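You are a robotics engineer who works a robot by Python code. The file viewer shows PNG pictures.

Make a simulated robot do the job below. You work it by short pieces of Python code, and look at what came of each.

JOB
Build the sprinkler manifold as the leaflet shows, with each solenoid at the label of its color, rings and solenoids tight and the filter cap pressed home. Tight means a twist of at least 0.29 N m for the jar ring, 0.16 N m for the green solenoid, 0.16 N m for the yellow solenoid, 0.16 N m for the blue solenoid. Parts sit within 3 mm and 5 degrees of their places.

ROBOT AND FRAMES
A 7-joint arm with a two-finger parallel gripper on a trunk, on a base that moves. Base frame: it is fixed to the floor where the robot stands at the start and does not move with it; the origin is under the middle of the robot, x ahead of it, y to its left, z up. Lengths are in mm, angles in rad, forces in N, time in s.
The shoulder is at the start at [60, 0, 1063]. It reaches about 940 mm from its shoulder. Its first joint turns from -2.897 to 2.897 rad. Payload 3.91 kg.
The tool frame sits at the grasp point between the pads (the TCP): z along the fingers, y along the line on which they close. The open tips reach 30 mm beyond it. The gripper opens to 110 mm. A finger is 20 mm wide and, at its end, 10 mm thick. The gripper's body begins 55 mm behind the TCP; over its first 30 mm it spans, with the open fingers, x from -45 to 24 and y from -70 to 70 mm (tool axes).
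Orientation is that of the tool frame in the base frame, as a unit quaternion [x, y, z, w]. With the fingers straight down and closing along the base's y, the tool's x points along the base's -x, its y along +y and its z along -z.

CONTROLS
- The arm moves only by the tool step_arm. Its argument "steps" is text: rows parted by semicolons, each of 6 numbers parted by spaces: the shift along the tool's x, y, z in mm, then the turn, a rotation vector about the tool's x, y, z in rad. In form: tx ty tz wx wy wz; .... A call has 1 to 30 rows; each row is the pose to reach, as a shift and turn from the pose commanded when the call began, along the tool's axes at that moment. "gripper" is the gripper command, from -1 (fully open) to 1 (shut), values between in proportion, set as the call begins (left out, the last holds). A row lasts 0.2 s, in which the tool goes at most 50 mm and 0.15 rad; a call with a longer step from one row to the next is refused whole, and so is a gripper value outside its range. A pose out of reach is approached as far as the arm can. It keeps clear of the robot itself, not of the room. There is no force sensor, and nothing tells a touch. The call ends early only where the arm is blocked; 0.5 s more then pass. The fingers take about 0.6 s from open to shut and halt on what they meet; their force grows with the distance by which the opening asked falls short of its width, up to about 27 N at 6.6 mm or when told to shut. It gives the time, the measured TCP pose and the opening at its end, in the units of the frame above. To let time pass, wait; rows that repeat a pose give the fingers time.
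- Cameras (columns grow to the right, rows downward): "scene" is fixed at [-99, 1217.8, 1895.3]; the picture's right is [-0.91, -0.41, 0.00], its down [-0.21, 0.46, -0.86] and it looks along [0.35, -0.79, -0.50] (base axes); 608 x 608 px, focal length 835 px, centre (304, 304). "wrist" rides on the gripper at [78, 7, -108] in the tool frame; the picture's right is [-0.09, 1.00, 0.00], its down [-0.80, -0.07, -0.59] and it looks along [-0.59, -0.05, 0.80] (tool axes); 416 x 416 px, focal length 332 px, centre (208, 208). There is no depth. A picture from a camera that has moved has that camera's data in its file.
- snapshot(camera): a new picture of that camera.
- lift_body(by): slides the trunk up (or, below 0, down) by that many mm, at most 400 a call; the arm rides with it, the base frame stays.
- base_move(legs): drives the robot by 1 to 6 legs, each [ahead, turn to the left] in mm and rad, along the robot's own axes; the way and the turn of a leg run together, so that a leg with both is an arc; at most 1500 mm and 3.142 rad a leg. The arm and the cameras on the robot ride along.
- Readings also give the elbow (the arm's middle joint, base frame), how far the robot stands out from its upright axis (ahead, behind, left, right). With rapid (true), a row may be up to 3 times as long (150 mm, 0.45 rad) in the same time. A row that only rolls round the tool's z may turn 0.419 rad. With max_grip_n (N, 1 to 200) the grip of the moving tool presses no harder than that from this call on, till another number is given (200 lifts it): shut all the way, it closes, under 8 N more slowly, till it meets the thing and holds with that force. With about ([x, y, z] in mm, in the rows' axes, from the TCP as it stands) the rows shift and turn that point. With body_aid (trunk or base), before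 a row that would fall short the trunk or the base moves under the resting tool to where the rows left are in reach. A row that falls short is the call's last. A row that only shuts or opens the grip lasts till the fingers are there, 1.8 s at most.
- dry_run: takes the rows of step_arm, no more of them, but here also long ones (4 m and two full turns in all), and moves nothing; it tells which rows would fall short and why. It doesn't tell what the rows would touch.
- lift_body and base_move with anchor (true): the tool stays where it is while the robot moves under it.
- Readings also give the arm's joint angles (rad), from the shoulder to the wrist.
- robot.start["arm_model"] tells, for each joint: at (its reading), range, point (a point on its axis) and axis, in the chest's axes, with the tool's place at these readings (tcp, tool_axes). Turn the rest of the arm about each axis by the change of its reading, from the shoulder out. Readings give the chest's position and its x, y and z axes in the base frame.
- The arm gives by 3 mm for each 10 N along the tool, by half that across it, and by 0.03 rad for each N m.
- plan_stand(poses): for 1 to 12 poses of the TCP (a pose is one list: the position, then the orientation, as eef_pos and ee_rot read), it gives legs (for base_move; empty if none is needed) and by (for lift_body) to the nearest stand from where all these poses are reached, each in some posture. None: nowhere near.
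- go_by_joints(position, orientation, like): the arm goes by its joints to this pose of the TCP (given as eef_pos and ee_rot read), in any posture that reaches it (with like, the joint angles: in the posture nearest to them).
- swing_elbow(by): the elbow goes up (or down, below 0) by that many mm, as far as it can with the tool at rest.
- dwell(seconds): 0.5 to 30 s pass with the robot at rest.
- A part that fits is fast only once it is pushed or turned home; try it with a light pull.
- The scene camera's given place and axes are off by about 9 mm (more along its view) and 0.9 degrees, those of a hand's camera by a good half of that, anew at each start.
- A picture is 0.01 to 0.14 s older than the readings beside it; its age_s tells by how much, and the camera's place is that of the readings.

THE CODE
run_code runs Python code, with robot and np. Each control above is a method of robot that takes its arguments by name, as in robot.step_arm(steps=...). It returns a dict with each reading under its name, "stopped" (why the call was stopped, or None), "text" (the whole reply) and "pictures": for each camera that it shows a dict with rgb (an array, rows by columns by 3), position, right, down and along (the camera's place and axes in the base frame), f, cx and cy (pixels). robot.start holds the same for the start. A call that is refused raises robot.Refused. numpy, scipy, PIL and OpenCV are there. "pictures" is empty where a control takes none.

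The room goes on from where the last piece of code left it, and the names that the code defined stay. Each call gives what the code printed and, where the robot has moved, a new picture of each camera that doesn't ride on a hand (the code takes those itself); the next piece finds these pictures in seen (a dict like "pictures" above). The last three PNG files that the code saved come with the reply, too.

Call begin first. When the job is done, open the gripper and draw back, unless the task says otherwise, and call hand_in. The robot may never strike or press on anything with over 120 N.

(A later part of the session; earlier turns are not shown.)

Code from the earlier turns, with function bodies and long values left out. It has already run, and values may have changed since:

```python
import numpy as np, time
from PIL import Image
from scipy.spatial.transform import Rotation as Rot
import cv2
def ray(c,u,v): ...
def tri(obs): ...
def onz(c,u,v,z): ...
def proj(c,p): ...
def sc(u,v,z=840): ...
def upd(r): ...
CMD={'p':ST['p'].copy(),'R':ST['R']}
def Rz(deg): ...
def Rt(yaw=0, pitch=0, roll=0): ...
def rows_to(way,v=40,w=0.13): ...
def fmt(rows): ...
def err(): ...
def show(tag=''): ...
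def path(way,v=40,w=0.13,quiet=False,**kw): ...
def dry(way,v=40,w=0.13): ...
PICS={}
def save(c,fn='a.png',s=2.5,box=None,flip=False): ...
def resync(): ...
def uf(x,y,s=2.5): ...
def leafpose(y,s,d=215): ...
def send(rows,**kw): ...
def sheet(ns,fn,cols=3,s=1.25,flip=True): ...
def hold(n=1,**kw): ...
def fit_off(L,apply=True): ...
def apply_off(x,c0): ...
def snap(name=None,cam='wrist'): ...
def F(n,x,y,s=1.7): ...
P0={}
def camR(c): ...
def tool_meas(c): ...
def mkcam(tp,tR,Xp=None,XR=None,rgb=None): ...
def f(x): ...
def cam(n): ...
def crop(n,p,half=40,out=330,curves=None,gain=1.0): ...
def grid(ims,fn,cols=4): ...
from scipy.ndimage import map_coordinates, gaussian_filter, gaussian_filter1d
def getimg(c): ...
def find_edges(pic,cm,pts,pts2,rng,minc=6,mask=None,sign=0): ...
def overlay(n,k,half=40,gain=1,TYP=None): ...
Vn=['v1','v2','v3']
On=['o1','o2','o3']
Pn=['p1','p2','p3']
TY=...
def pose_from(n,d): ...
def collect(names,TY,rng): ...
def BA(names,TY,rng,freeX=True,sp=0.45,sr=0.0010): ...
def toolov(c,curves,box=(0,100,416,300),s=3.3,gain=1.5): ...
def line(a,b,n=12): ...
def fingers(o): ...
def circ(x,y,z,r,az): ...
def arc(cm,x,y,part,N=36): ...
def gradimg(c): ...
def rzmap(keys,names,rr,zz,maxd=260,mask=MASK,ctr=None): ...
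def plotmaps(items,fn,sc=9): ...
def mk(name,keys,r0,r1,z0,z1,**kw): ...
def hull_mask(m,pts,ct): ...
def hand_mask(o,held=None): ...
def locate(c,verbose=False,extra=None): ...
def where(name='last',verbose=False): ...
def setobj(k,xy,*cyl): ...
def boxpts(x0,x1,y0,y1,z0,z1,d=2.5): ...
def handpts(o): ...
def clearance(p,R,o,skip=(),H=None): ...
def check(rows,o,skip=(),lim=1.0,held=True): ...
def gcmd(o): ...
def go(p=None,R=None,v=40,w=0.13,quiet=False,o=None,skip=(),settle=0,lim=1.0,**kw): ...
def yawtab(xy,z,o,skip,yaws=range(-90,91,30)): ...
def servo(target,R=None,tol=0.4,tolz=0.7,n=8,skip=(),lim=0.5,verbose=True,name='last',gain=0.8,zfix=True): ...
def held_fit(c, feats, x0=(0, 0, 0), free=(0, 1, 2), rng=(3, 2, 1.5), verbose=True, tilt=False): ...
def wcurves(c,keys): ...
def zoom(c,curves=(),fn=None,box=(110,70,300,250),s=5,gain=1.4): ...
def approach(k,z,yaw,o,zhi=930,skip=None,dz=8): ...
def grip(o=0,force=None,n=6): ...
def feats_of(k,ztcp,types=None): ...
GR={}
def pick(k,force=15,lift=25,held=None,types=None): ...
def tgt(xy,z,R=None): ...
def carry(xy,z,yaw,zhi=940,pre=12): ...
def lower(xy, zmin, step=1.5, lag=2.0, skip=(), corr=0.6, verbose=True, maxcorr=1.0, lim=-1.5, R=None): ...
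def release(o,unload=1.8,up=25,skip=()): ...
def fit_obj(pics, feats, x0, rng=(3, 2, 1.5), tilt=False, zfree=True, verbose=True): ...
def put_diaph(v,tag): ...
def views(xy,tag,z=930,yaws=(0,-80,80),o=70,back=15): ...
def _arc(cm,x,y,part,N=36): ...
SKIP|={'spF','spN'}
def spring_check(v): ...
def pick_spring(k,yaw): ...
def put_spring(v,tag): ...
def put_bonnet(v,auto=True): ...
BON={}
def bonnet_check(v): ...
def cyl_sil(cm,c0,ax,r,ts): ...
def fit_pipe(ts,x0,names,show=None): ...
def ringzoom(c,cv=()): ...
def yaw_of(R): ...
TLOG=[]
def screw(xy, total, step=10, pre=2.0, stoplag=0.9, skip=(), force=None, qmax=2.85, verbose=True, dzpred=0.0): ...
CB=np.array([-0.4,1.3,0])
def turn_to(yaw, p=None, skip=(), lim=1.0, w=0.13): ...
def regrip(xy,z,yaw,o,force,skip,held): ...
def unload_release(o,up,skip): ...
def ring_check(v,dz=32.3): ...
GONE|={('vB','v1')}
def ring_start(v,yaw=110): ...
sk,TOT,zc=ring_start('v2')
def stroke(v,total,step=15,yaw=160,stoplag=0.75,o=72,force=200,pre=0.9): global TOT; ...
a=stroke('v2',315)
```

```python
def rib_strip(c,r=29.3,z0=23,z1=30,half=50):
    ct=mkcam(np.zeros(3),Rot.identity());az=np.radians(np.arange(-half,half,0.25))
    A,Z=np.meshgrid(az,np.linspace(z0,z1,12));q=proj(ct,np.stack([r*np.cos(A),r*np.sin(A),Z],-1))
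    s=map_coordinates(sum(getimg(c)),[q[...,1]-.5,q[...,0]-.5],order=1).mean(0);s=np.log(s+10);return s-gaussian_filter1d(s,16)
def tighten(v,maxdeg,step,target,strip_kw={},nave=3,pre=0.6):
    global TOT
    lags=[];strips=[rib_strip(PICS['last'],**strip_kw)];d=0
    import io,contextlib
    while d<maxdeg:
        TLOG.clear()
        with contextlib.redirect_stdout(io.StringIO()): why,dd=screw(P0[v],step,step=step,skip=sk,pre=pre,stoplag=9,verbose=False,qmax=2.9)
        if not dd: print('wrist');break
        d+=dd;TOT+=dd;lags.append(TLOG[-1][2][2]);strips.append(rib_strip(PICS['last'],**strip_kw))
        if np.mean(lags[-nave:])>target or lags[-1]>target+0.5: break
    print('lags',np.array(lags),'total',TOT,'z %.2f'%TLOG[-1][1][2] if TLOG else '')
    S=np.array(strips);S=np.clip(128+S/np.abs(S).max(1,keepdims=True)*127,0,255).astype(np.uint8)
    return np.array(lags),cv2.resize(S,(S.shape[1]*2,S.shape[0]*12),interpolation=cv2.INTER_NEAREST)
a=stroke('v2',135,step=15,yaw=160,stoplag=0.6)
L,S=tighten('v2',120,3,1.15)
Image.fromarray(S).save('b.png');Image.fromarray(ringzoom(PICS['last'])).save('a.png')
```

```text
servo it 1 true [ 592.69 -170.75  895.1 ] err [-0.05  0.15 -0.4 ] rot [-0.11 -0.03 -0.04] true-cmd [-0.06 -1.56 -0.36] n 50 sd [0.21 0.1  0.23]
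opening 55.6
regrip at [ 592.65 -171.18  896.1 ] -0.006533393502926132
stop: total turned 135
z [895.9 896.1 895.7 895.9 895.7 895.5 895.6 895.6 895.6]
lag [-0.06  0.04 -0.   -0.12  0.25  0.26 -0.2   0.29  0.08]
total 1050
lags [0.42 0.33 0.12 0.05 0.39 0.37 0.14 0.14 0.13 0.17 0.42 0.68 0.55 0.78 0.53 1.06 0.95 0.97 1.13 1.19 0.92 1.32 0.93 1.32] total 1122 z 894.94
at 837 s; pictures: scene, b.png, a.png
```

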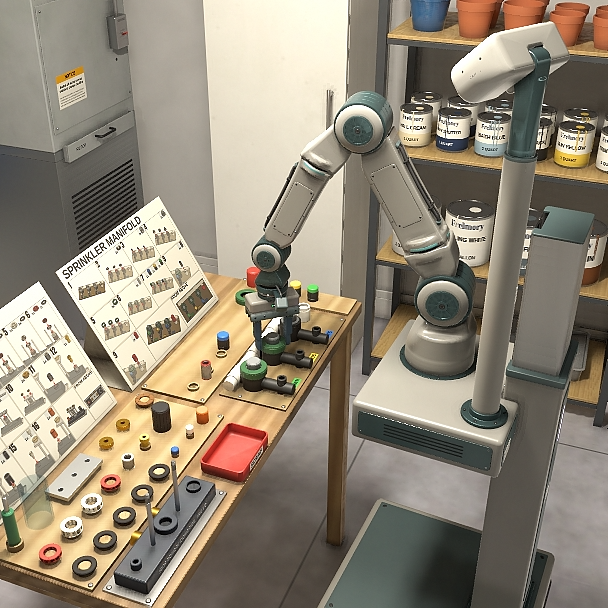

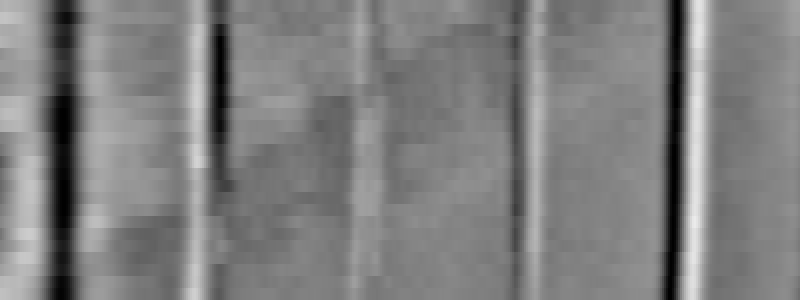

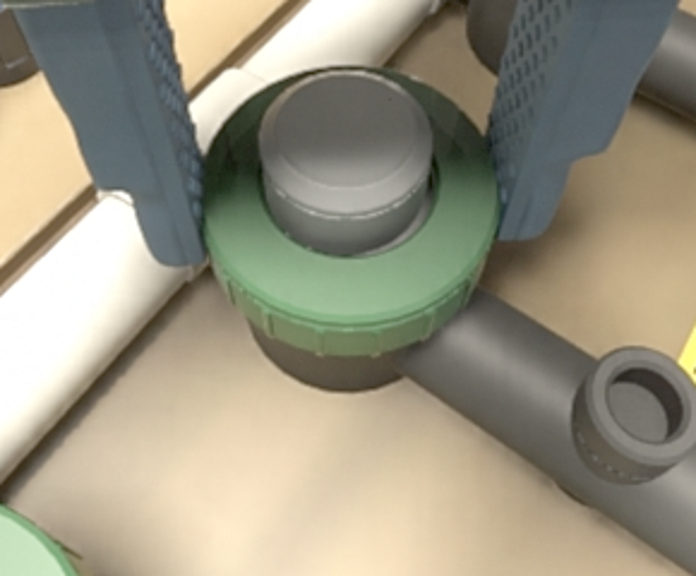

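```python
unload_release(72,50,sk);setobj('R2',P0['v2'],(29.5,877));GONE|={('vB','v2')}
grid(ring_check('v2'),'b.png',2)
TY['RoutF']=(['v1','v2'],)+TY['RoutF'][1:];TY['RbotN']=(['v1','v2'],)+TY['RbotN'][1:]
approach('r3',861.2,10,71,zhi=945)
pick('r3',200,held=[(30.5,828,844)])
```

```text
obj xy [ 592.79 -170.77] shift [ 0.04  0.12 -0.02] tilt [-0.82 -0.49] sd [0.08 0.08 0.18] [0.38 0.38] n 131 med 0.23
servo it 0 true [ 768.78 -381.46  885.19] err [-0.34 -0.47  0.99] rot [0.05 0.08 0.17] true-cmd [-0.34 -0.47  0.99] n 61 sd [0.14 0.1  0.24]
servo it 2 true [ 768.67 -380.74  869.09] err [-0.44  0.25 -0.11] rot [0.1  0.   0.14] true-cmd [ 0.23 -1.16  1.01] n 60 sd [0.13 0.09 0.22]
cl 1.8 board t=851.7 p [ 769.3 -381.   860.6] e [ 0.85 -1.41  0.52] rot [0.23 0.02 0.1 ] open 70.6 q [ 0.33  0.81  0.1   1.59 -0.1   0.74 -0.39]
servo it 2 true [ 769.12 -381.44  860.99] err [ 0.01 -0.45 -0.21] rot [ 0.05 -0.    0.17] true-cmd [ 0.29 -1.3   0.82] n 58 sd [0.13 0.08 0.2 ]
opening 57.2
grasp at [ 769.02 -380.82  860.85] off [-0.06 -0.18  0.  ]
held shift [-0.03 -0.17  0.01] tilt [0. 0.] sd [0.06 0.07 0.05] n [28, 23, 23] med 0.18
cl 12.8 board t=856.3 p [ 769.5 -381.6  887. ] e [ 0.67 -1.47  1.83] rot [-0.23 -0.1   0.07] open 57.2 q [ 0.33  0.77  0.09  1.59 -0.1   0.79 -0.38]
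held shift [ 0.01 -0.14  0.  ] tilt [-0.    0.01] sd [0.06 0.06 0.05] n [28, 23, 23] med 0.14
at 856 s; pictures: scene, b.png, a.png
```

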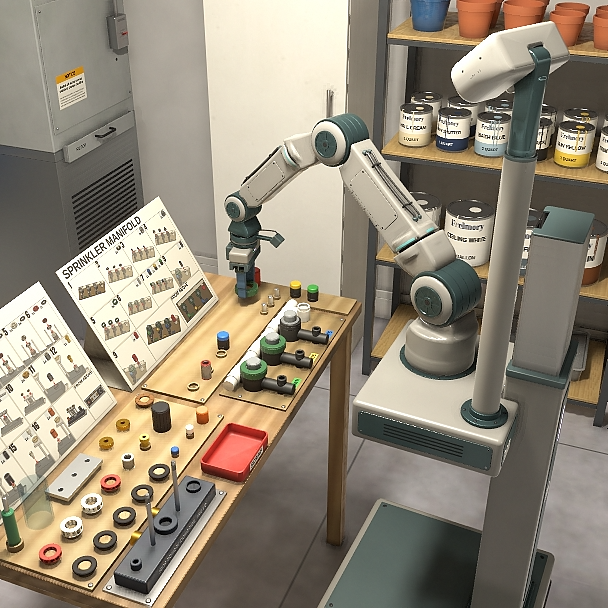

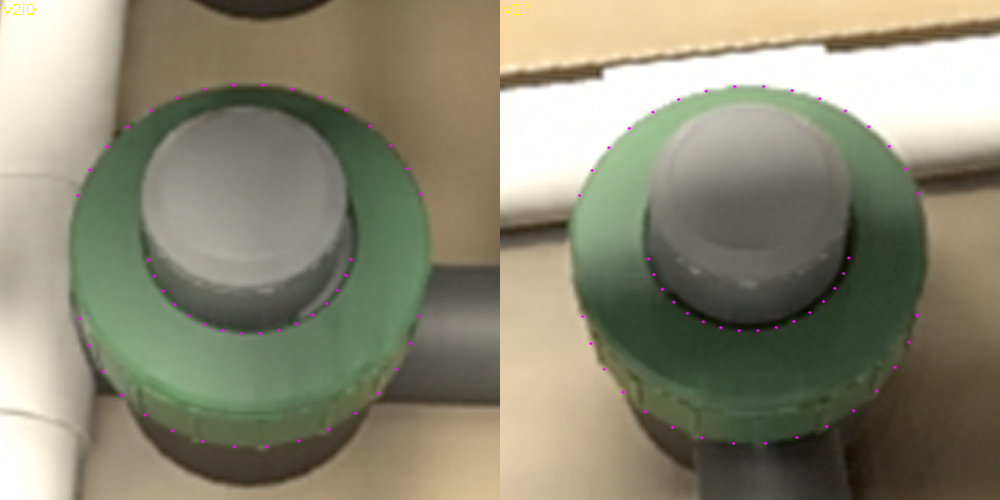

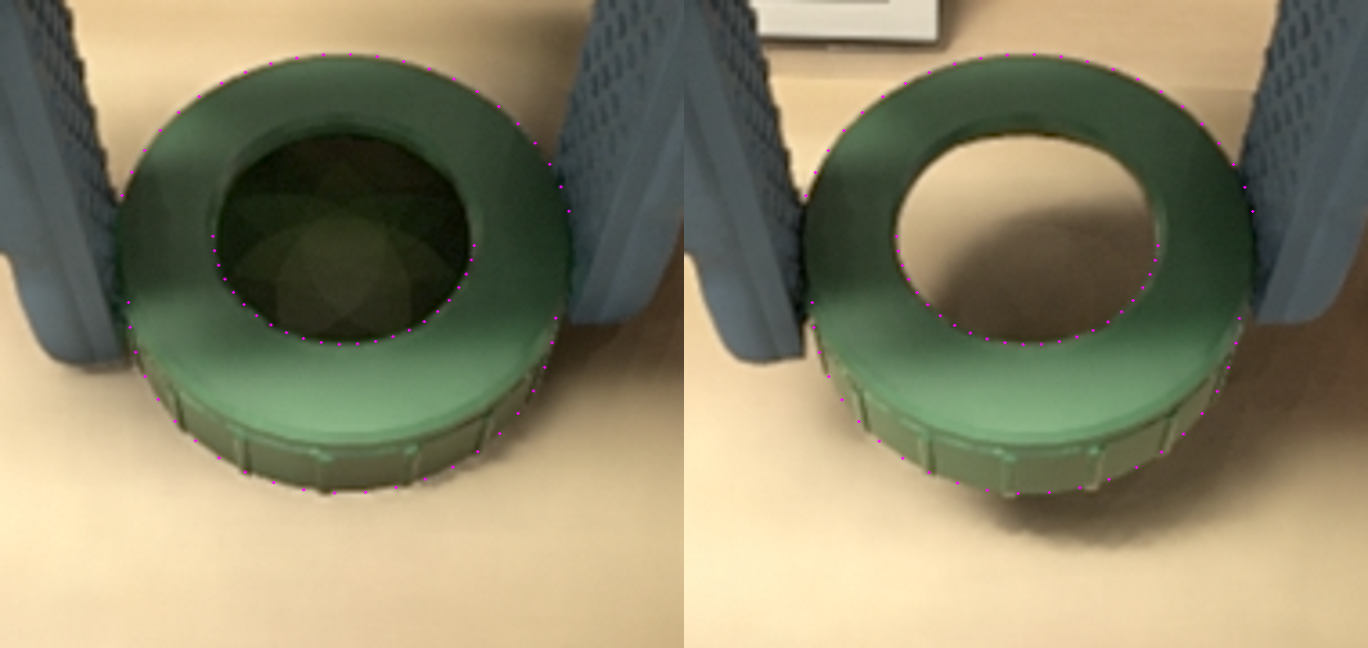

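```python
GR['x']=np.array([0.0,0,0,0,0])
_screw=screw
def screw(xy,total,**kw):
    total=min(total,yaw_of(CMD['R'])+176.01);st=kw.get('step',10)
    return _screw(xy,np.floor(total/st+1e-6)*st,**kw)
sk,TOT,zc=ring_start('v3')
```

```text
servo it 1 true [ 597.91 -275.97  938.14] err [-0.21 -0.26  0.59] rot [ 0.15  0.06 -0.04] true-cmd [ 0.07 -2.22  0.74] n 82 sd [0.12 0.11 0.17]
servo it 0 true [ 598.29 -275.51  927.45] err [ 0.17  0.21 -0.1 ] rot [ 0.17  0.06 -0.08] true-cmd [ 0.45 -1.76  0.05] n 70 sd [0.12 0.11 0.16]
servo it 0 true [ 598.71 -275.62  914.75] err [0.33 0.05 0.21] rot [ 0.03  0.08 -0.13] true-cmd [ 1.01 -1.85  0.56] n 57 sd [0.13 0.11 0.16]
  z 913.27 lag 0.01 xyerr [-0.57 -0.19] cmdxy [-0.87  1.88] rot [ 0.01  0.08 -0.1 ] o 57.2
  z 911.68 lag -0.08 xyerr [-0.74  0.23] cmdxy [-0.53  1.99] rot [-0.02  0.02 -0.12] o 57.2
  z 910.59 lag 0.33 xyerr [-0.65  0.2 ] cmdxy [-0.08  1.86] rot [ 0.04  0.02 -0.12] o 57.2
  z 909.47 lag 0.72 xyerr [ 0.97 -0.29] cmdxy [0.31 1.74] rot [ 0.01  0.07 -0.13] o 57.2
  z 907.45 lag 0.20 xyerr [ 0.   -0.48] cmdxy [-0.28  1.91] rot [ 0.01  0.01 -0.15] o 57.2
  z 906.31 lag 0.55 xyerr [ 0.01 -0.41] cmdxy [-0.28  2.2 ] rot [-0.    0.05 -0.14] o 57.2
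  z 904.73 lag 0.47 xyerr [0.34 0.76] cmdxy [-0.29  2.44] rot [ 0.    0.09 -0.15] o 57.2
  z 904.67 lag 1.92 xyerr [0.22 0.71] cmdxy [-0.49  1.99] rot [-0.13  0.05 -0.14] o 57.2
  z 901.75 lag 0.49 xyerr [-0.48 -0.46] cmdxy [-0.62  1.56] rot [ 0.03  0.08 -0.13] o 57.2
  z 899.74 lag -0.02 xyerr [-0.42  0.02] cmdxy [-0.34  1.84] rot [ 0.02 -0.01 -0.1 ] o 57.2
  z 899.67 lag 1.42 xyerr [-0.39 -0.  ] cmdxy [-0.08  1.82] rot [ 0.03  0.08 -0.1 ] o 57.1
  z 899.68 lag 2.93 xyerr [-0.42  0.02] cmdxy [0.15 1.82] rot [-0.    0.02 -0.1 ] o 57.1
thread start err -0.06385692578624003
  turn 15 yaw 95.1 z 899.21 pre 2.4 twistlag 0.07 tilt [0.1  0.14] xy [-0.03 -0.15] cmd [0.46 1.85] o 57.1 q7 -1.48 n 50
  turn 30 yaw 80.1 z 899.28 pre 2.3 twistlag 0.01 tilt [0.04 0.08] xy [-0.06  0.  ] cmd [0.47 1.9 ] o 57.1 q7 -1.27 n 70
  turn 45 yaw 65.1 z 898.93 pre 1.8 twistlag 0.05 tilt [-0.09  0.07] xy [-0.14  0.36] cmd [0.48 1.9 ] o 57.1 q7 -1.06 n 109
  turn 60 yaw 50.0 z 899.29 pre 2.3 twistlag -0.02 tilt [-0.12  0.05] xy [-0.08  0.22] cmd [0.52 1.79] o 57.1 q7 -0.85 n 90
  turn 75 yaw 35.0 z 899.29 pre 2.1 twistlag -0.06 tilt [0.03 0.09] xy [0.   0.04] cmd [0.55 1.72] o 57.1 q7 -0.64 n 85
  turn 90 yaw 20.1 z 898.86 pre 1.6 twistlag 0.03 tilt [0.09 0.04] xy [0.36 0.11] cmd [0.55 1.71] o 57.1 q7 -0.43 n 69
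  turn 105 yaw 5.1 z 898.82 pre 1.8 twistlag 0.05 tilt [0.05 0.07] xy [0.48 0.05] cmd [0.44 1.68] o 57.1 q7 -0.23 n 65
  turn 120 yaw -9.8 z 899.05 pre 2.1 twistlag 0.13 tilt [ 0.12 -0.12] xy [0.05 0.04] cmd [0.29 1.66] o 57.1 q7 -0.02 n 101
  turn 135 yaw -24.9 z 898.72 pre 1.7 twistlag 0.09 tilt [-0.04 -0.13] xy [0.19 0.14] cmd [0.28 1.65] o 57.1 q7 0.19 n 83
  turn 150 yaw -39.8 z 898.03 pre 1.2 twistlag 0.17 tilt [-0.   -0.09] xy [ 0.12 -0.26] cmd [0.22 1.61] o 57.1 q7 0.40 n 62
  turn 165 yaw -54.7 z 898.42 pre 2.0 twistlag 0.25 tilt [ 0.07 -0.03] xy [ 0.17 -0.18] cmd [0.18 1.68] o 57.1 q7 0.60 n 57
  turn 180 yaw -69.8 z 898.53 pre 2.1 twistlag 0.11 tilt [-0.07 -0.23] xy [-0.02 -0.11] cmd [0.13 1.74] o 57.1 q7 0.81 n 57
  turn 195 yaw -84.8 z 898.63 pre 2.1 twistlag 0.15 tilt [-0.14 -0.06] xy [0.22 0.05] cmd [0.14 1.77] o 57.1 q7 1.02 n 41
  turn 210 yaw -99.9 z 897.77 pre 1.2 twistlag 0.08 tilt [-0.09 -0.09] xy [-0.32 -0.28] cmd [0.07 1.75] o 57.1 q7 1.23 n 20
  turn 225 yaw -114.7 z 897.84 pre 1.7 twistlag 0.22 tilt [-0.08 -0.02] xy [-0.38 -0.3 ] cmd [0.17 1.84] o 57.1 q7 1.44 n 34
  turn 240 yaw -129.9 z 897.87 pre 1.9 twistlag 0.05 tilt [-0.1  0. ] xy [-0.28 -0.19] cmd [0.28 1.93] o 57.1 q7 1.64 n 56
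  turn 255 yaw -144.8 z 897.71 pre 1.8 twistlag 0.11 tilt [-0.17 -0.02] xy [-0.4  -0.01] cmd [0.36 1.98] o 57.1 q7 1.85 n 71
  turn 270 yaw -159.8 z 897.92 pre 2.1 twistlag 0.18 tilt [-0.09  0.02] xy [-0.13 -0.39] cmd [0.48 1.99] o 57.1 q7 2.06 n 80
  turn 285 yaw -174.7 z 898.05 pre 2.2 twistlag 0.23 tilt [-0.12  0.08] xy [ 0.02 -0.12] cmd [0.52 2.1 ] o 57.1 q7 2.26 n 81
stop: total turned 285
pull: rose 0.020465554721795343
at 893 s; pictures: scene, a.png
```

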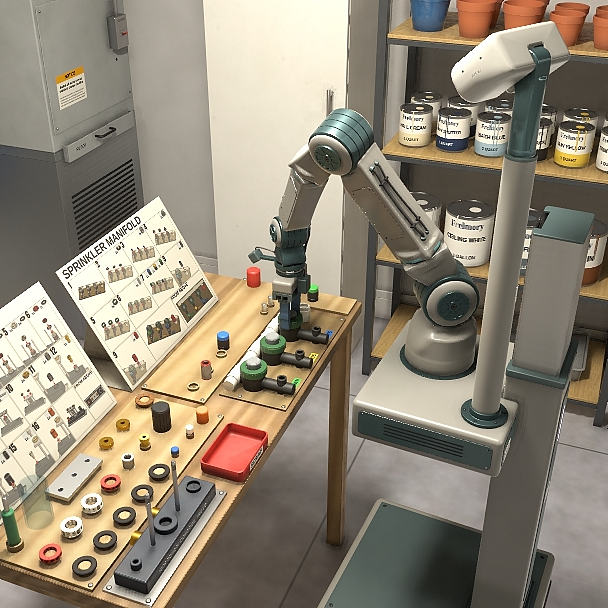

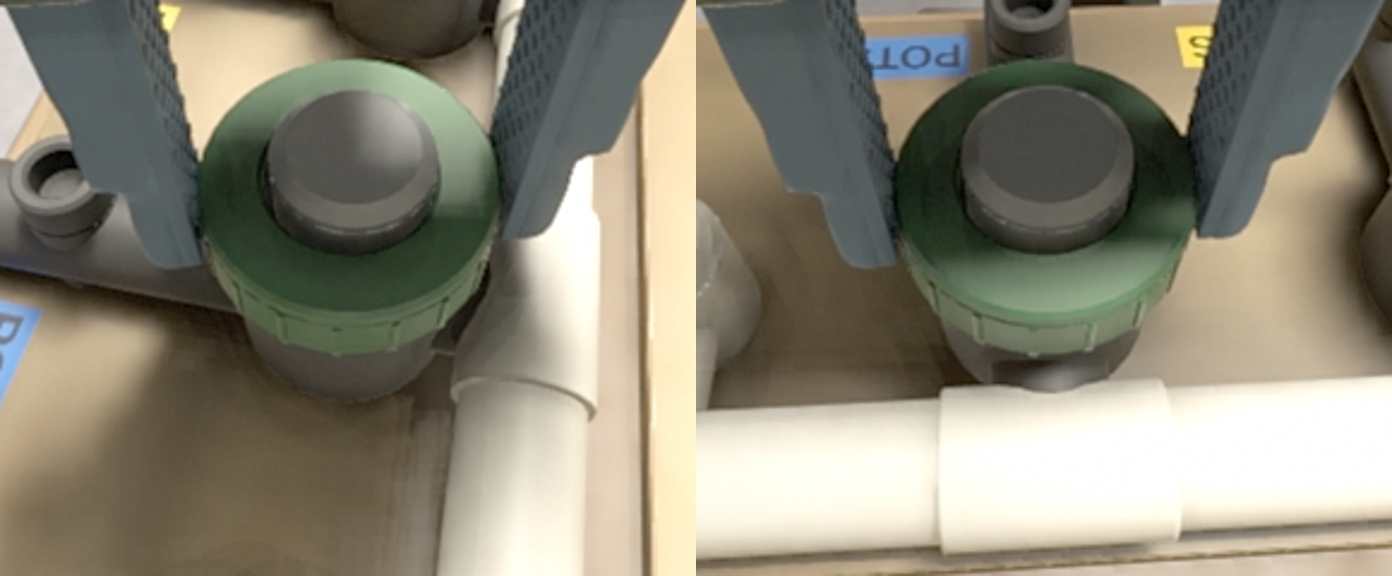

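```python
a=stroke('v3',315)
if a!='lag': a=stroke('v3',315)
if a!='lag': a=stroke('v3',135,stoplag=0.6)
L,S=tighten('v3',120,3,1.2)
Image.fromarray(S).save('b.png');Image.fromarray(ringzoom(PICS['last'])).save('a.png')
```

```text
servo it 3 true [ 598.45 -275.63  897.95] err [ 0.33  0.08 -0.04] rot [ 0.03 -0.16 -0.21] true-cmd [ 0.03 -2.16 -0.22] n 71 sd [0.14 0.1  0.21]
opening 57.1
regrip at [ 598.27 -275.87  898.62] -0.19828106170116053
stop: total turned 315
z [898.7 898.4 898.5 898.1 897.7 897.6 897.9 898.  898.2 897.8 897.7 897.9 897.4 897.5 897.2 897.  897.3 896.9 896.8 896.9 897. ]
lag [ 0.17  0.03  0.18  0.12  0.03  0.11  0.18  0.18  0.18  0.13  0.19  0.11  0.3   0.15  0.23  0.07  0.21  0.11  0.31  0.08 -0.07]
total 600
servo it 8 true [ 598.61 -276.12  897.6 ] err [ 0.49 -0.41  0.65] rot [-0.02 -0.11 -0.17] true-cmd [ 0.54 -2.11  1.07] n 70 sd [0.14 0.1  0.21]
opening 56.2
regrip at [ 598.76 -275.9   897.82] -0.6623870694759945
stop: total turned 315
z [897.7 897.5 897.5 897.3 897.5 897.  897.  896.8 896.9 896.7 896.6 896.8 896.4 896.1 896.3 896.4 896.3 896.  896.3 895.9 895.9]
lag [ 0.5  -0.03  0.22  0.17  0.12  0.13  0.05  0.11  0.14  0.16  0.34 -0.05  0.28  0.35  0.26 -0.11 -0.16  0.08  0.09  0.15  0.12]
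total 915
servo it 8 true [ 598.32 -276.55  896.41] err [ 0.2  -0.84  0.45] rot [ 0.15  0.04 -0.05] true-cmd [-0.1  -2.63  1.47] n 72 sd [0.13 0.09 0.2 ]
opening 57.1
regrip at [ 598.4  -275.76  896.19] -0.2812612645935485
stop: total turned 135
z [896.2 896.  896.1 896.3 895.6 895.5 895.5 895.6 895.5]
lag [ 0.12  0.05  0.21  0.2   0.1   0.29  0.05 -0.02  0.31]
total 1050
lags [0.13 0.18 0.2  0.39 0.47 0.32 0.52 0.62 0.48 0.67 0.56 0.68 0.88 0.81 0.84 0.55 0.85 1.04 1.24 1.27 1.31] total 1113 z 894.56
at 990 s; pictures: scene, b.png, a.png
```

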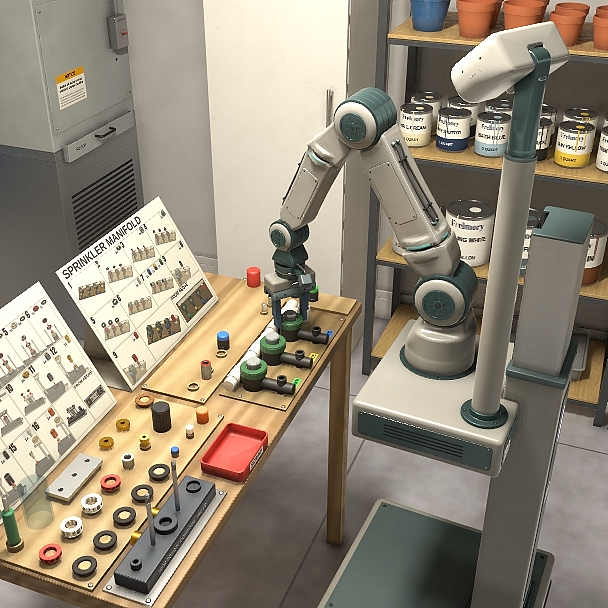

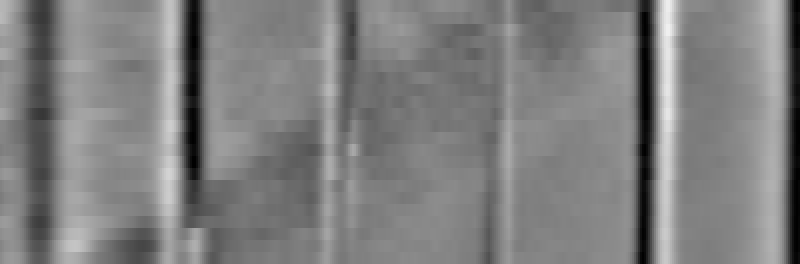

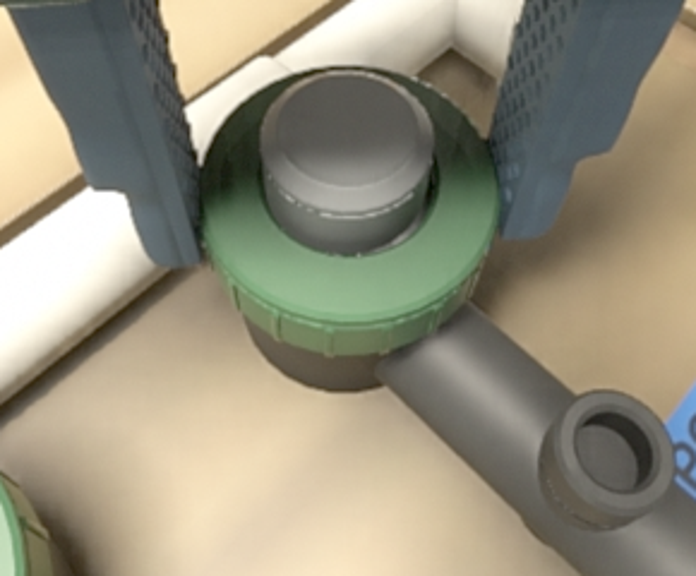

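```python
unload_release(72,50,sk);setobj('R3',P0['v3'],(29.5,877));GONE|={('vB','v3')}
grid(ring_check('v3'),'b.png',2)
TY['RoutF']=(Vn,'far',29.03,842.85+32.4);TY['RbotN']=(Vn,'near',29.08,828.23+32.4)
go(np.r_[P0['p1'][:2],950])
PV={}
for k in Pn: PV[k]=views(P0[k],k+'i',910,yaws=(-75,0,75),back=0,o=60)
PF=[('far',4.95,855),('near',4.95,855),('side',5,850),('side',5,845),('side',5,840)]
ims=[]
for k in Pn:
    x,cf=fit_obj([PICS[n] for n in PV[k]],PF,P0[k],rng=(1.5,1.2),tilt=True)
    ims+=[crop(n,np.r_[P0[k][:2],843],30,330,cf(PICS[n])) for n in PV[k]]
grid(ims,'a.png',3)
```

```text
obj xy [ 598.16 -275.66] shift [0.04 0.05 0.03] tilt [-1.07 -0.71] sd [0.09 0.08 0.19] [0.42 0.4 ] n 130 med 0.24
cl 28.5 B3 t=1000.2 p [ 702. -346.  953.] e [ 1.29 -4.36  3.  ] rot [-0.23  0.11 -0.11] open 80.2 q [ 0.13  0.5  -0.14  1.85  0.09  0.79 -0.33]
obj xy [ 700.74 -342.34] shift [ 0.03 -0.7   0.72] tilt [-2.77 -2.2 ] sd [0.06 0.06 0.12] [0.52 0.52] n 197 med 0.32
obj xy [ 702.34 -380.96] shift [-0.32  0.44 -0.98] tilt [3.41 3.84] sd [0.06 0.05 0.13] [0.46 0.52] n 195 med 0.30
obj xy [ 705.04 -421.37] shift [ 0.32 -0.06 -0.8 ] tilt [-1.64 -2.64] sd [0.06 0.1  0.12] [0.89 0.57] n 171 med 0.27
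at 1022 s; pictures: scene, b.png, a.png
```

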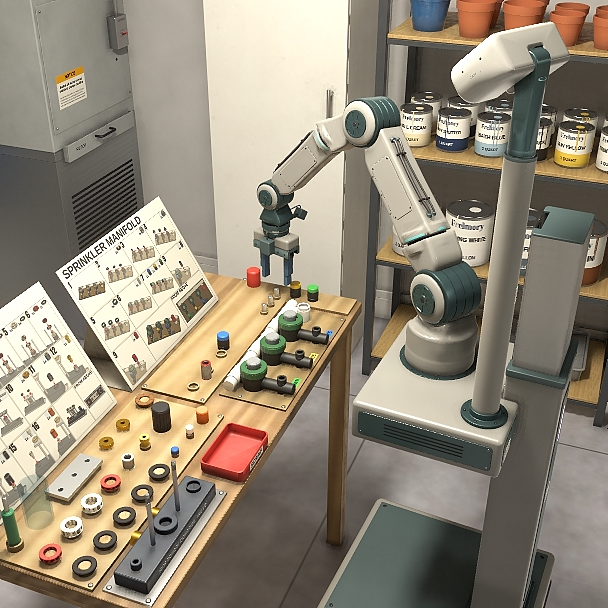

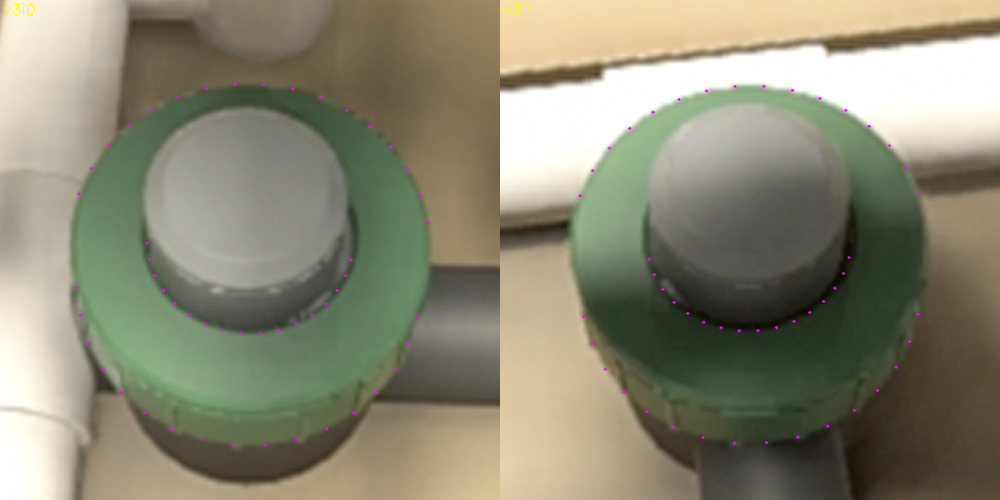

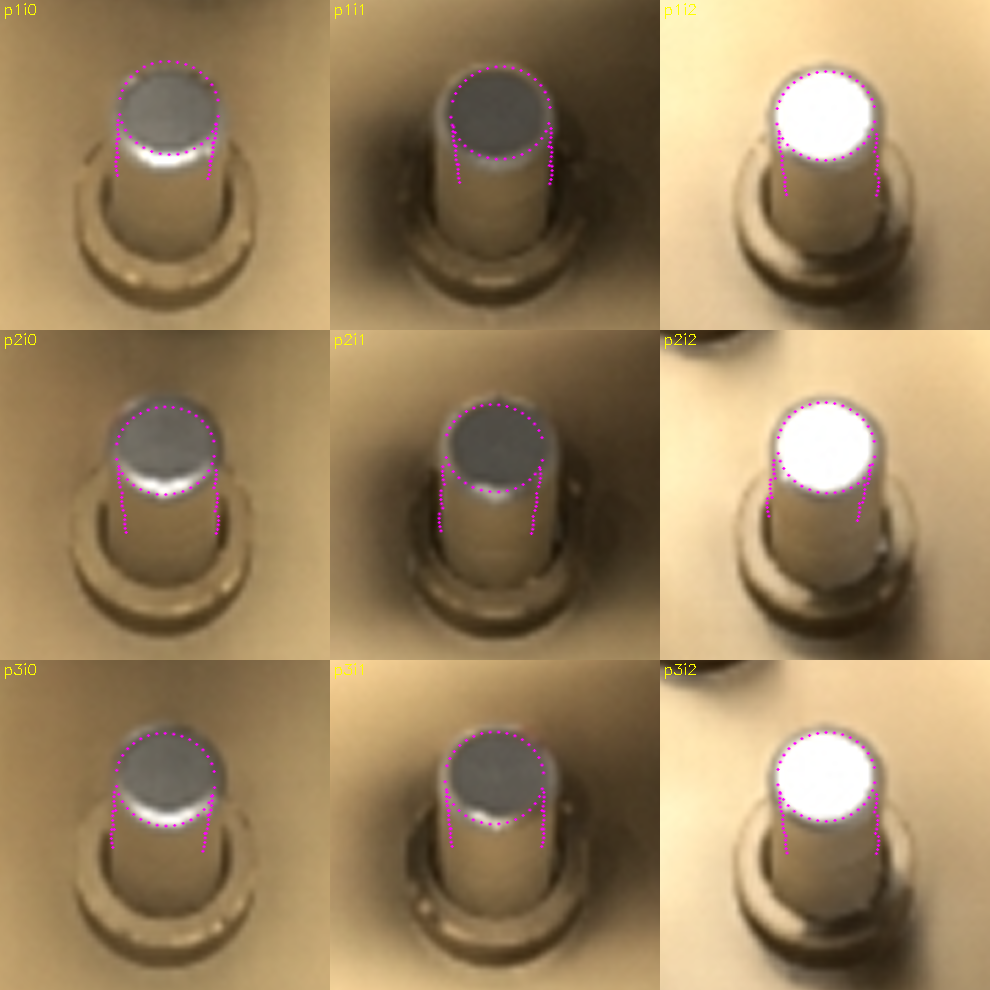

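```python
allp=sum(PV.values(),[])
rr=np.arange(2,13,.15);zz=np.arange(826,861,.2)
m1=('plunger',rzmap(Pn,allp,rr,zz,mask=hand_mask(60),maxd=230),rr,zz)
zz2=np.arange(838,873,.2)
m2=('port',rzmap(On,['s%d'%i for i in range(38,53)],rr,zz2,maxd=220),rr,zz2)
plotmaps([m1,m2],'b.png',sc=28)
PF=[('far',5.85,853.8),('side',5.85,851),('side',5.85,847),('side',5.85,843),('side',5.85,839)]
ims=[]
for k in Pn:
    x,cf=fit_obj([PICS[n] for n in PV[k]],PF,P0[k],rng=(1.2,1.0))
    x2,_=fit_obj([PICS[n] for n in PV[k]],[('all',4.6,855.3)],P0[k],rng=(1.2,1.0))
    ims+=[crop(n,np.r_[P0[k][:2],843],30,330,cf(PICS[n])) for n in PV[k]]
grid(ims,'a.png',3)
```

```text
obj xy [ 700.45 -341.68] shift [-0.25 -0.04 -0.63] tilt [ 0. -0.] sd [0.05 0.06 0.16] [0.06 0.06] n 178 med 0.34
obj xy [ 700.51 -341.74] shift [-0.19 -0.09  0.18] tilt [ 0. -0.] sd [0.06 0.05 0.12] [0.06 0.06] n 143 med 0.24
obj xy [ 702.77 -381.56] shift [ 0.11 -0.15  0.91] tilt [-0. -0.] sd [0.05 0.05 0.14] [0.06 0.06] n 171 med 0.22
obj xy [ 702.52 -381.72] shift [-0.14 -0.31 -0.06] tilt [ 0. -0.] sd [0.06 0.06 0.14] [0.06 0.06] n 139 med 0.28
obj xy [ 704.6 -421.7] shift [-0.12 -0.4  -0.68] tilt [ 0. -0.] sd [0.05 0.05 0.15] [0.06 0.06] n 182 med 0.29
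obj xy [ 704.56 -421.64] shift [-0.16 -0.34  0.22] tilt [ 0. -0.] sd [0.06 0.05 0.12] [0.06 0.06] n 141 med 0.26
at 1022 s; pictures: b.png, a.png
```

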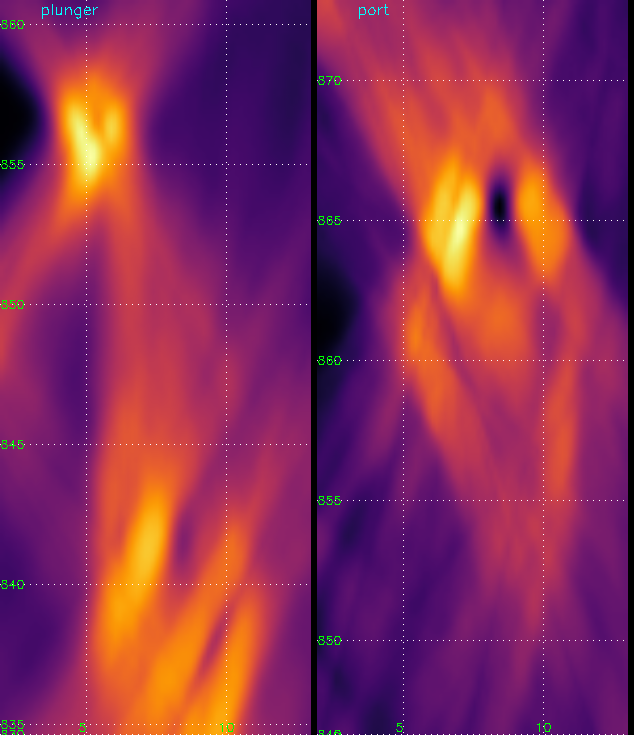

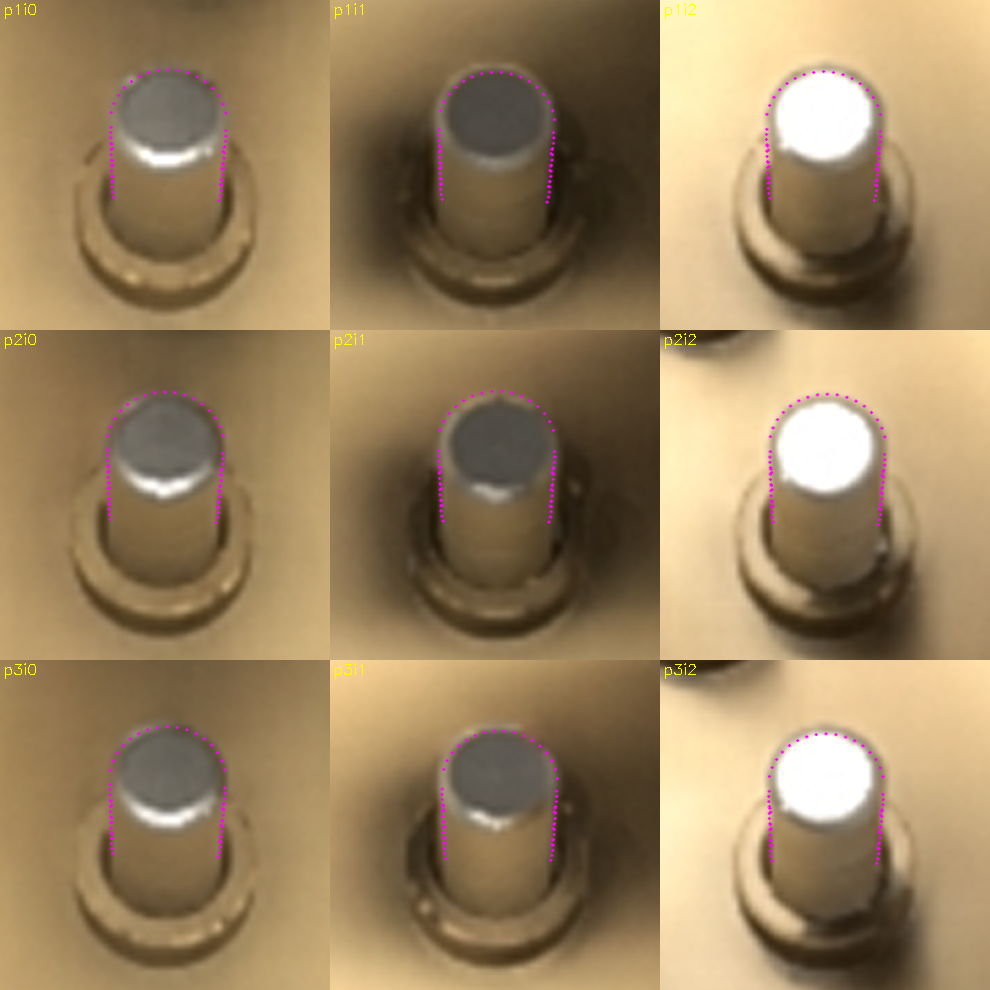

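```python
for k,xy in zip(Pn,[(700.5,-341.7),(702.62,-381.65),(704.6,-421.67)]): P0[k][:2]=xy;setobj(k,xy,(6,855.6),(11,834.5))
TY['plF']=(Pn,'all',4.6,855.4);SKIP.discard('plF')
for k in Pn: print(k,yawtab(P0[k],870,24,{k},range(-90,91,15)))
approach('p1',870,70,24,zhi=925)
pick('p1',15,held=[(6.3,828,856)]);setobj('wp1',P0['p1'],(11,834.5))
```

```text
p1 -90:7pipe -75:6pipe -60:6pipe -45:9pipe -30:5p2 -15:-2p2 0:-0p2 15:-1p2 30:1p2 45:9p2 60:7pipe 75:6pipe 90:7pipe
p2 -90:7pipe -75:6pipe -60:6pipe -45:11pipe -30:5p3 -15:-2p1 0:-0p1 15:-1p1 30:1p1 45:9p1 60:7pipe 75:6pipe 90:7pipe
p3 -90:6yel -75:-0yel -60:0yel -45:1yel -30:-1yel -15:-2p2 0:0p2 15:-1p2 30:1p2 45:9p2 60:12board 75:12board 90:6yel
servo it 1 true [ 700.26 -341.59  894.2 ] err [-0.24  0.11  1.2 ] rot [-0.05 -0.14  0.04] true-cmd [-0.63 -1.46  1.89] n 102 sd [0.07 0.09 0.19]
servo it 1 true [ 700.28 -341.64  877.03] err [-0.22  0.06 -0.97] rot [ 0.02 -0.06  0.  ] true-cmd [-0.22 -1.62  1.02] n 104 sd [0.06 0.06 0.13]
cl 3.5 p1 t=1027.7 p [ 699.2 -341.8  869.3] e [-1.3  -1.78  1.29] rot [0.   0.   0.05] open 24.2 q [ 0.38  0.66  0.19  1.9  -0.2   0.6  -1.29]
servo it 8 true [ 699.77 -342.8   870.51] err [-0.73 -1.1   0.51] rot [-0.02 -0.18 -0.03] true-cmd [ 0.24 -2.61  1.43] n 100 sd [0.07 0.06 0.15]
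opening 10.7
grasp at [ 700.55 -340.47  870.25] off [ 1.17 -0.37  0.  ]
held shift [-0.76 -0.18  0.  ] tilt [0. 0.] sd [0.08 0.13 0.05] n [30] med 0.17
cl 13.9 pipe t=1035.7 p [ 699.4 -343.1  894.8] e [-0.13 -2.91  0.72] rot [-0.18  0.09  0.11] open 10.7 q [ 0.39  0.61  0.2   1.89 -0.19  0.67 -1.31]
held shift [-0.77 -0.1   0.  ] tilt [0. 0.] sd [0.09 0.14 0.05] n [29] med 0.22
at 1036 s; pictures: scene, a.png
```

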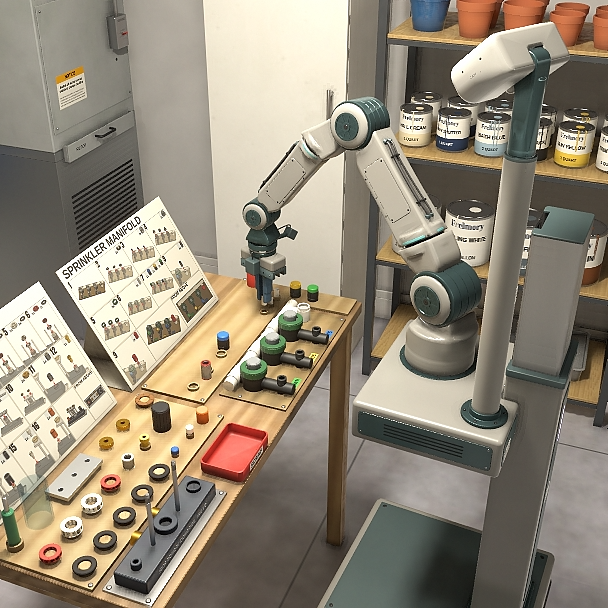

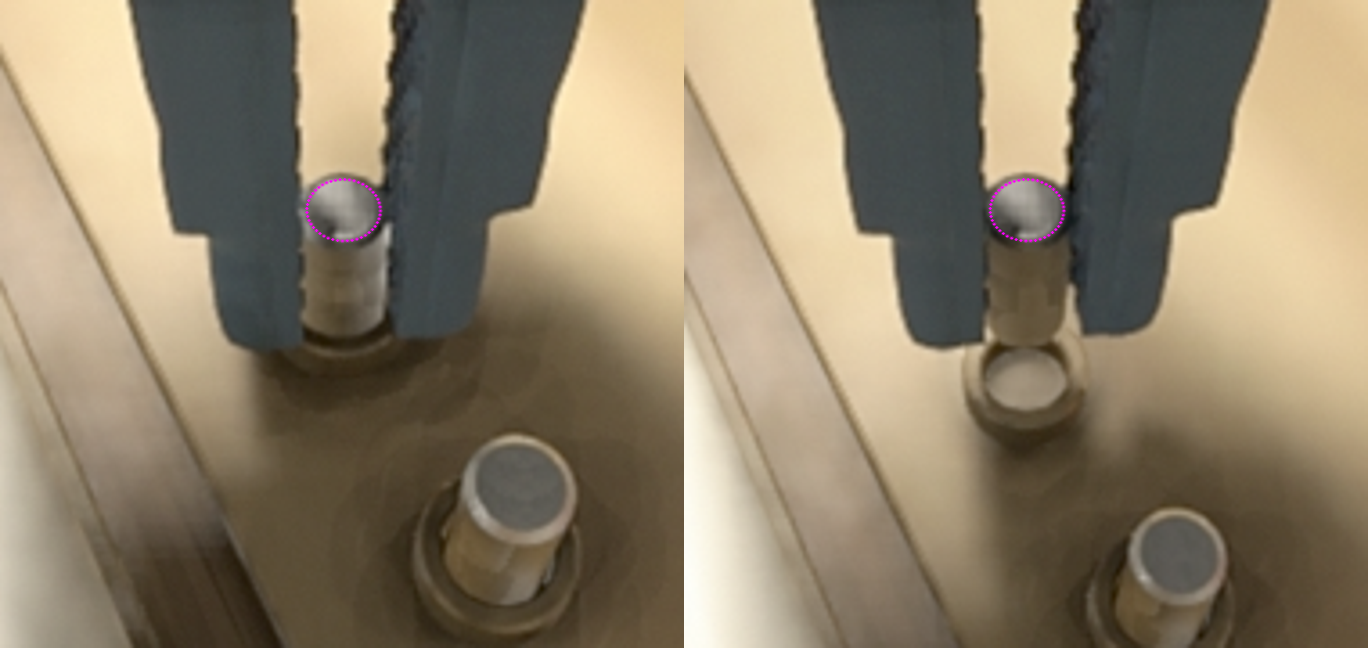

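```python
def plunger_fit(c):
    zt=GR['z']
    x1,cv1=held_fit(c,[('all',4.6,zt-855.4)],x0=(GR['x'][0],0,0),free=(0,1),rng=(1.5,1.2))
    x2,cv2_=held_fit(c,[('near',5.95,zt-829.5)],x0=(x1[0],0,0),free=(0,),rng=(2,1.2))
    return x1,x2,cv1+cv2_
x1,x2,cv=plunger_fit(PICS['g1']);a=zoom(PICS['g1'],cv,box=(165,110,245,215),s=7)
go([700,-320,925],Rt(30),settle=2);where('g2')
x1,x2,cv=plunger_fit(PICS['g2']);b=zoom(PICS['g2'],cv,box=(165,110,245,215),s=7)
grid([a,b],'a.png',2)
```

```text
held shift [-0.74 -0.05  0.  ] tilt [0. 0.] sd [0.09 0.13 0.05] n [29] med 0.16
held shift [-0.57  0.    0.  ] tilt [ 0. -0.] sd [0.14 0.05 0.05] n [15] med 0.33
cl 25.8 pipe t=1037.4 p [ 699.5 -321.5  925.1] e [-0.5 -1.5  0.1] rot [-0.03  0.11  0.27] open 10.7 q [ 0.22  0.53  0.04  1.89 -0.04  0.71 -0.7 ]
held shift [-1.52  0.16 -0.  ] tilt [ 0. -0.] sd [0.09 0.18 0.05] n [27] med 0.21
held shift [-0.84  0.    0.  ] tilt [ 0. -0.] sd [0.09 0.05 0.05] n [15] med 0.05
at 1037 s; pictures: scene, a.png
```

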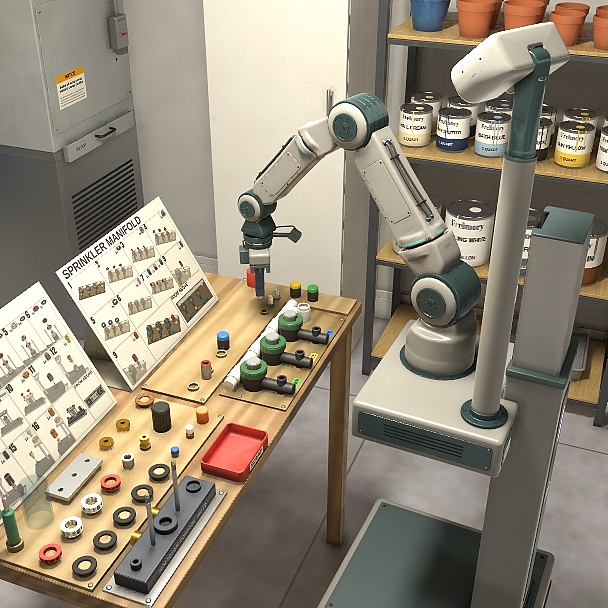

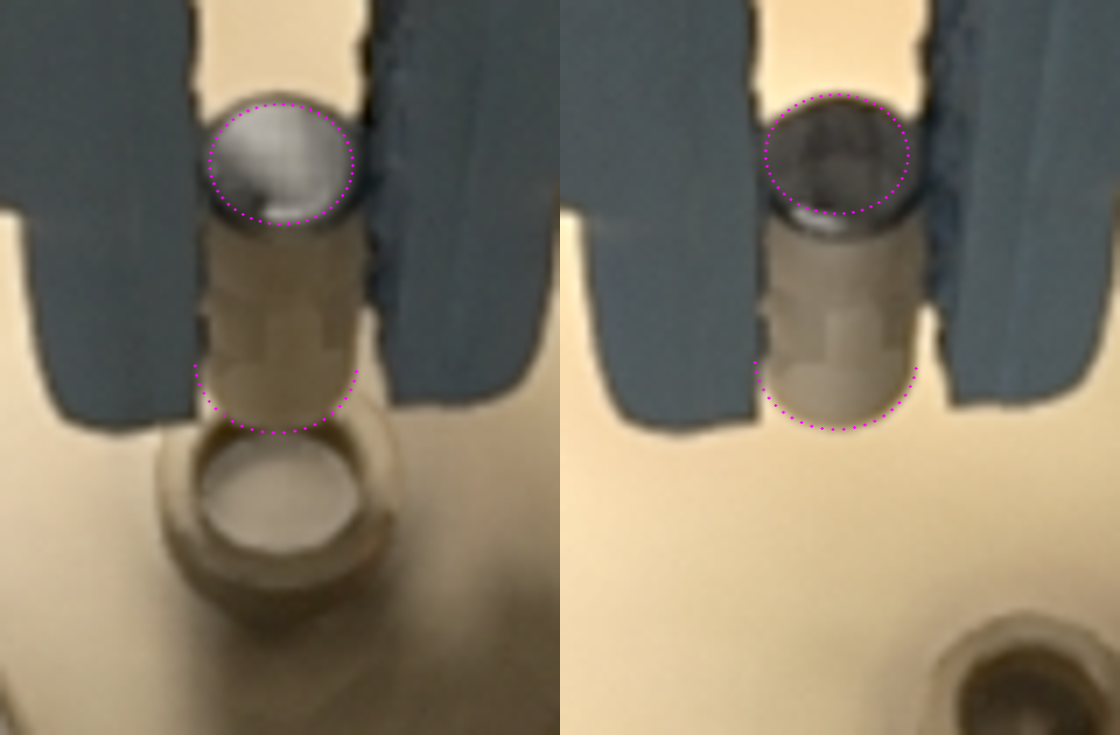

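```python
GR['x']=np.array([-0.78,-0.12,0,0,0])
def put_plunger(o_,expect=None):
    z0=GR['z']+34.8
    carry(P0[o_],z0+3,0,zhi=950,pre=10)
    a=zoom(PICS['last'],s=3.5,gain=1.7)
    p,l=lower(P0[o_],z0-11,step=1.1,lag=2.2,skip={o_})
    print('depth',z0-p[2])
    grid([a,zoom(PICS['last'],s=3.5,gain=1.7)],'b.png',2);return z0-p[2]
dep=put_plunger('o1')
```

```text
servo it 1 true [521.95 -69.87 918.02] err [ 0.23 -0.61 -0.03] rot [-0.01  0.15 -0.15] true-cmd [-0.15 -2.31  0.44] n 90 sd [0.13 0.14 0.23]
servo it 5 true [521.39 -69.35 907.76] err [-0.32 -0.09 -0.29] rot [0.06 0.13 0.11] true-cmd [-0.26 -1.69 -0.18] n 74 sd [0.14 0.16 0.26]
  z 907.19 lag 0.55 xyerr [-0.07 -0.59] cmdxy [0.13 1.64] rot [-0.18 -0.04  0.13] o 10.7
  z 906.17 lag 0.63 xyerr [ 0.   -0.34] cmdxy [0.17 2.  ] rot [-0.21 -0.01  0.18] o 10.7
  z 904.62 lag 0.18 xyerr [ 0.16 -0.41] cmdxy [0.16 2.2 ] rot [-0.17 -0.03  0.13] o 10.7
  z 904.01 lag 0.67 xyerr [0.4 0.1] cmdxy [0.07 2.44] rot [-0.22  0.1   0.24] o 10.7
  z 902.95 lag 0.71 xyerr [0.48 0.15] cmdxy [-0.17  2.38] rot [-0.17  0.11  0.13] o 10.7
  z 901.53 lag 0.39 xyerr [0.26 0.18] cmdxy [-0.46  2.29] rot [-0.19 -0.03  0.21] o 10.7
  z 900.32 lag 0.28 xyerr [-0.56 -0.19] cmdxy [-0.62  2.18] rot [-0.18 -0.02  0.18] o 10.7
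  z 899.12 lag 0.18 xyerr [0.29 0.26] cmdxy [-0.28  2.3 ] rot [-0.19 -0.01  0.2 ] o 10.7
  z 898.09 lag 0.26 xyerr [0.16 0.38] cmdxy [-0.46  2.14] rot [-0.2  -0.02  0.21] o 10.7
  z 898.02 lag 1.29 xyerr [-0.74  0.24] cmdxy [-0.56  1.91] rot [-0.2  -0.06  0.16] o 10.7
  z 895.78 lag 0.14 xyerr [-0.25 -0.51] cmdxy [-0.11  1.77] rot [-0.17 -0.04  0.15] o 10.7
  z 894.90 lag 0.36 xyerr [-0.14 -0.35] cmdxy [0.03 2.08] rot [-0.21  0.01  0.16] o 10.7
  z 894.92 lag 1.23 xyerr [0.19 0.48] cmdxy [0.12 2.29] rot [-0.19 -0.03  0.11] o 10.7
  z 894.86 lag 2.04 xyerr [0.17 0.44] cmdxy [0.01 2.  ] rot [-0.18 -0.05  0.17] o 10.7
  z 894.55 lag 2.54 xyerr [0.31 0.26] cmdxy [-0.1   1.74] rot [-0.14 -0.01  0.2 ] o 10.7
depth 10.500871259461292
at 1056 s; pictures: scene, b.png
```

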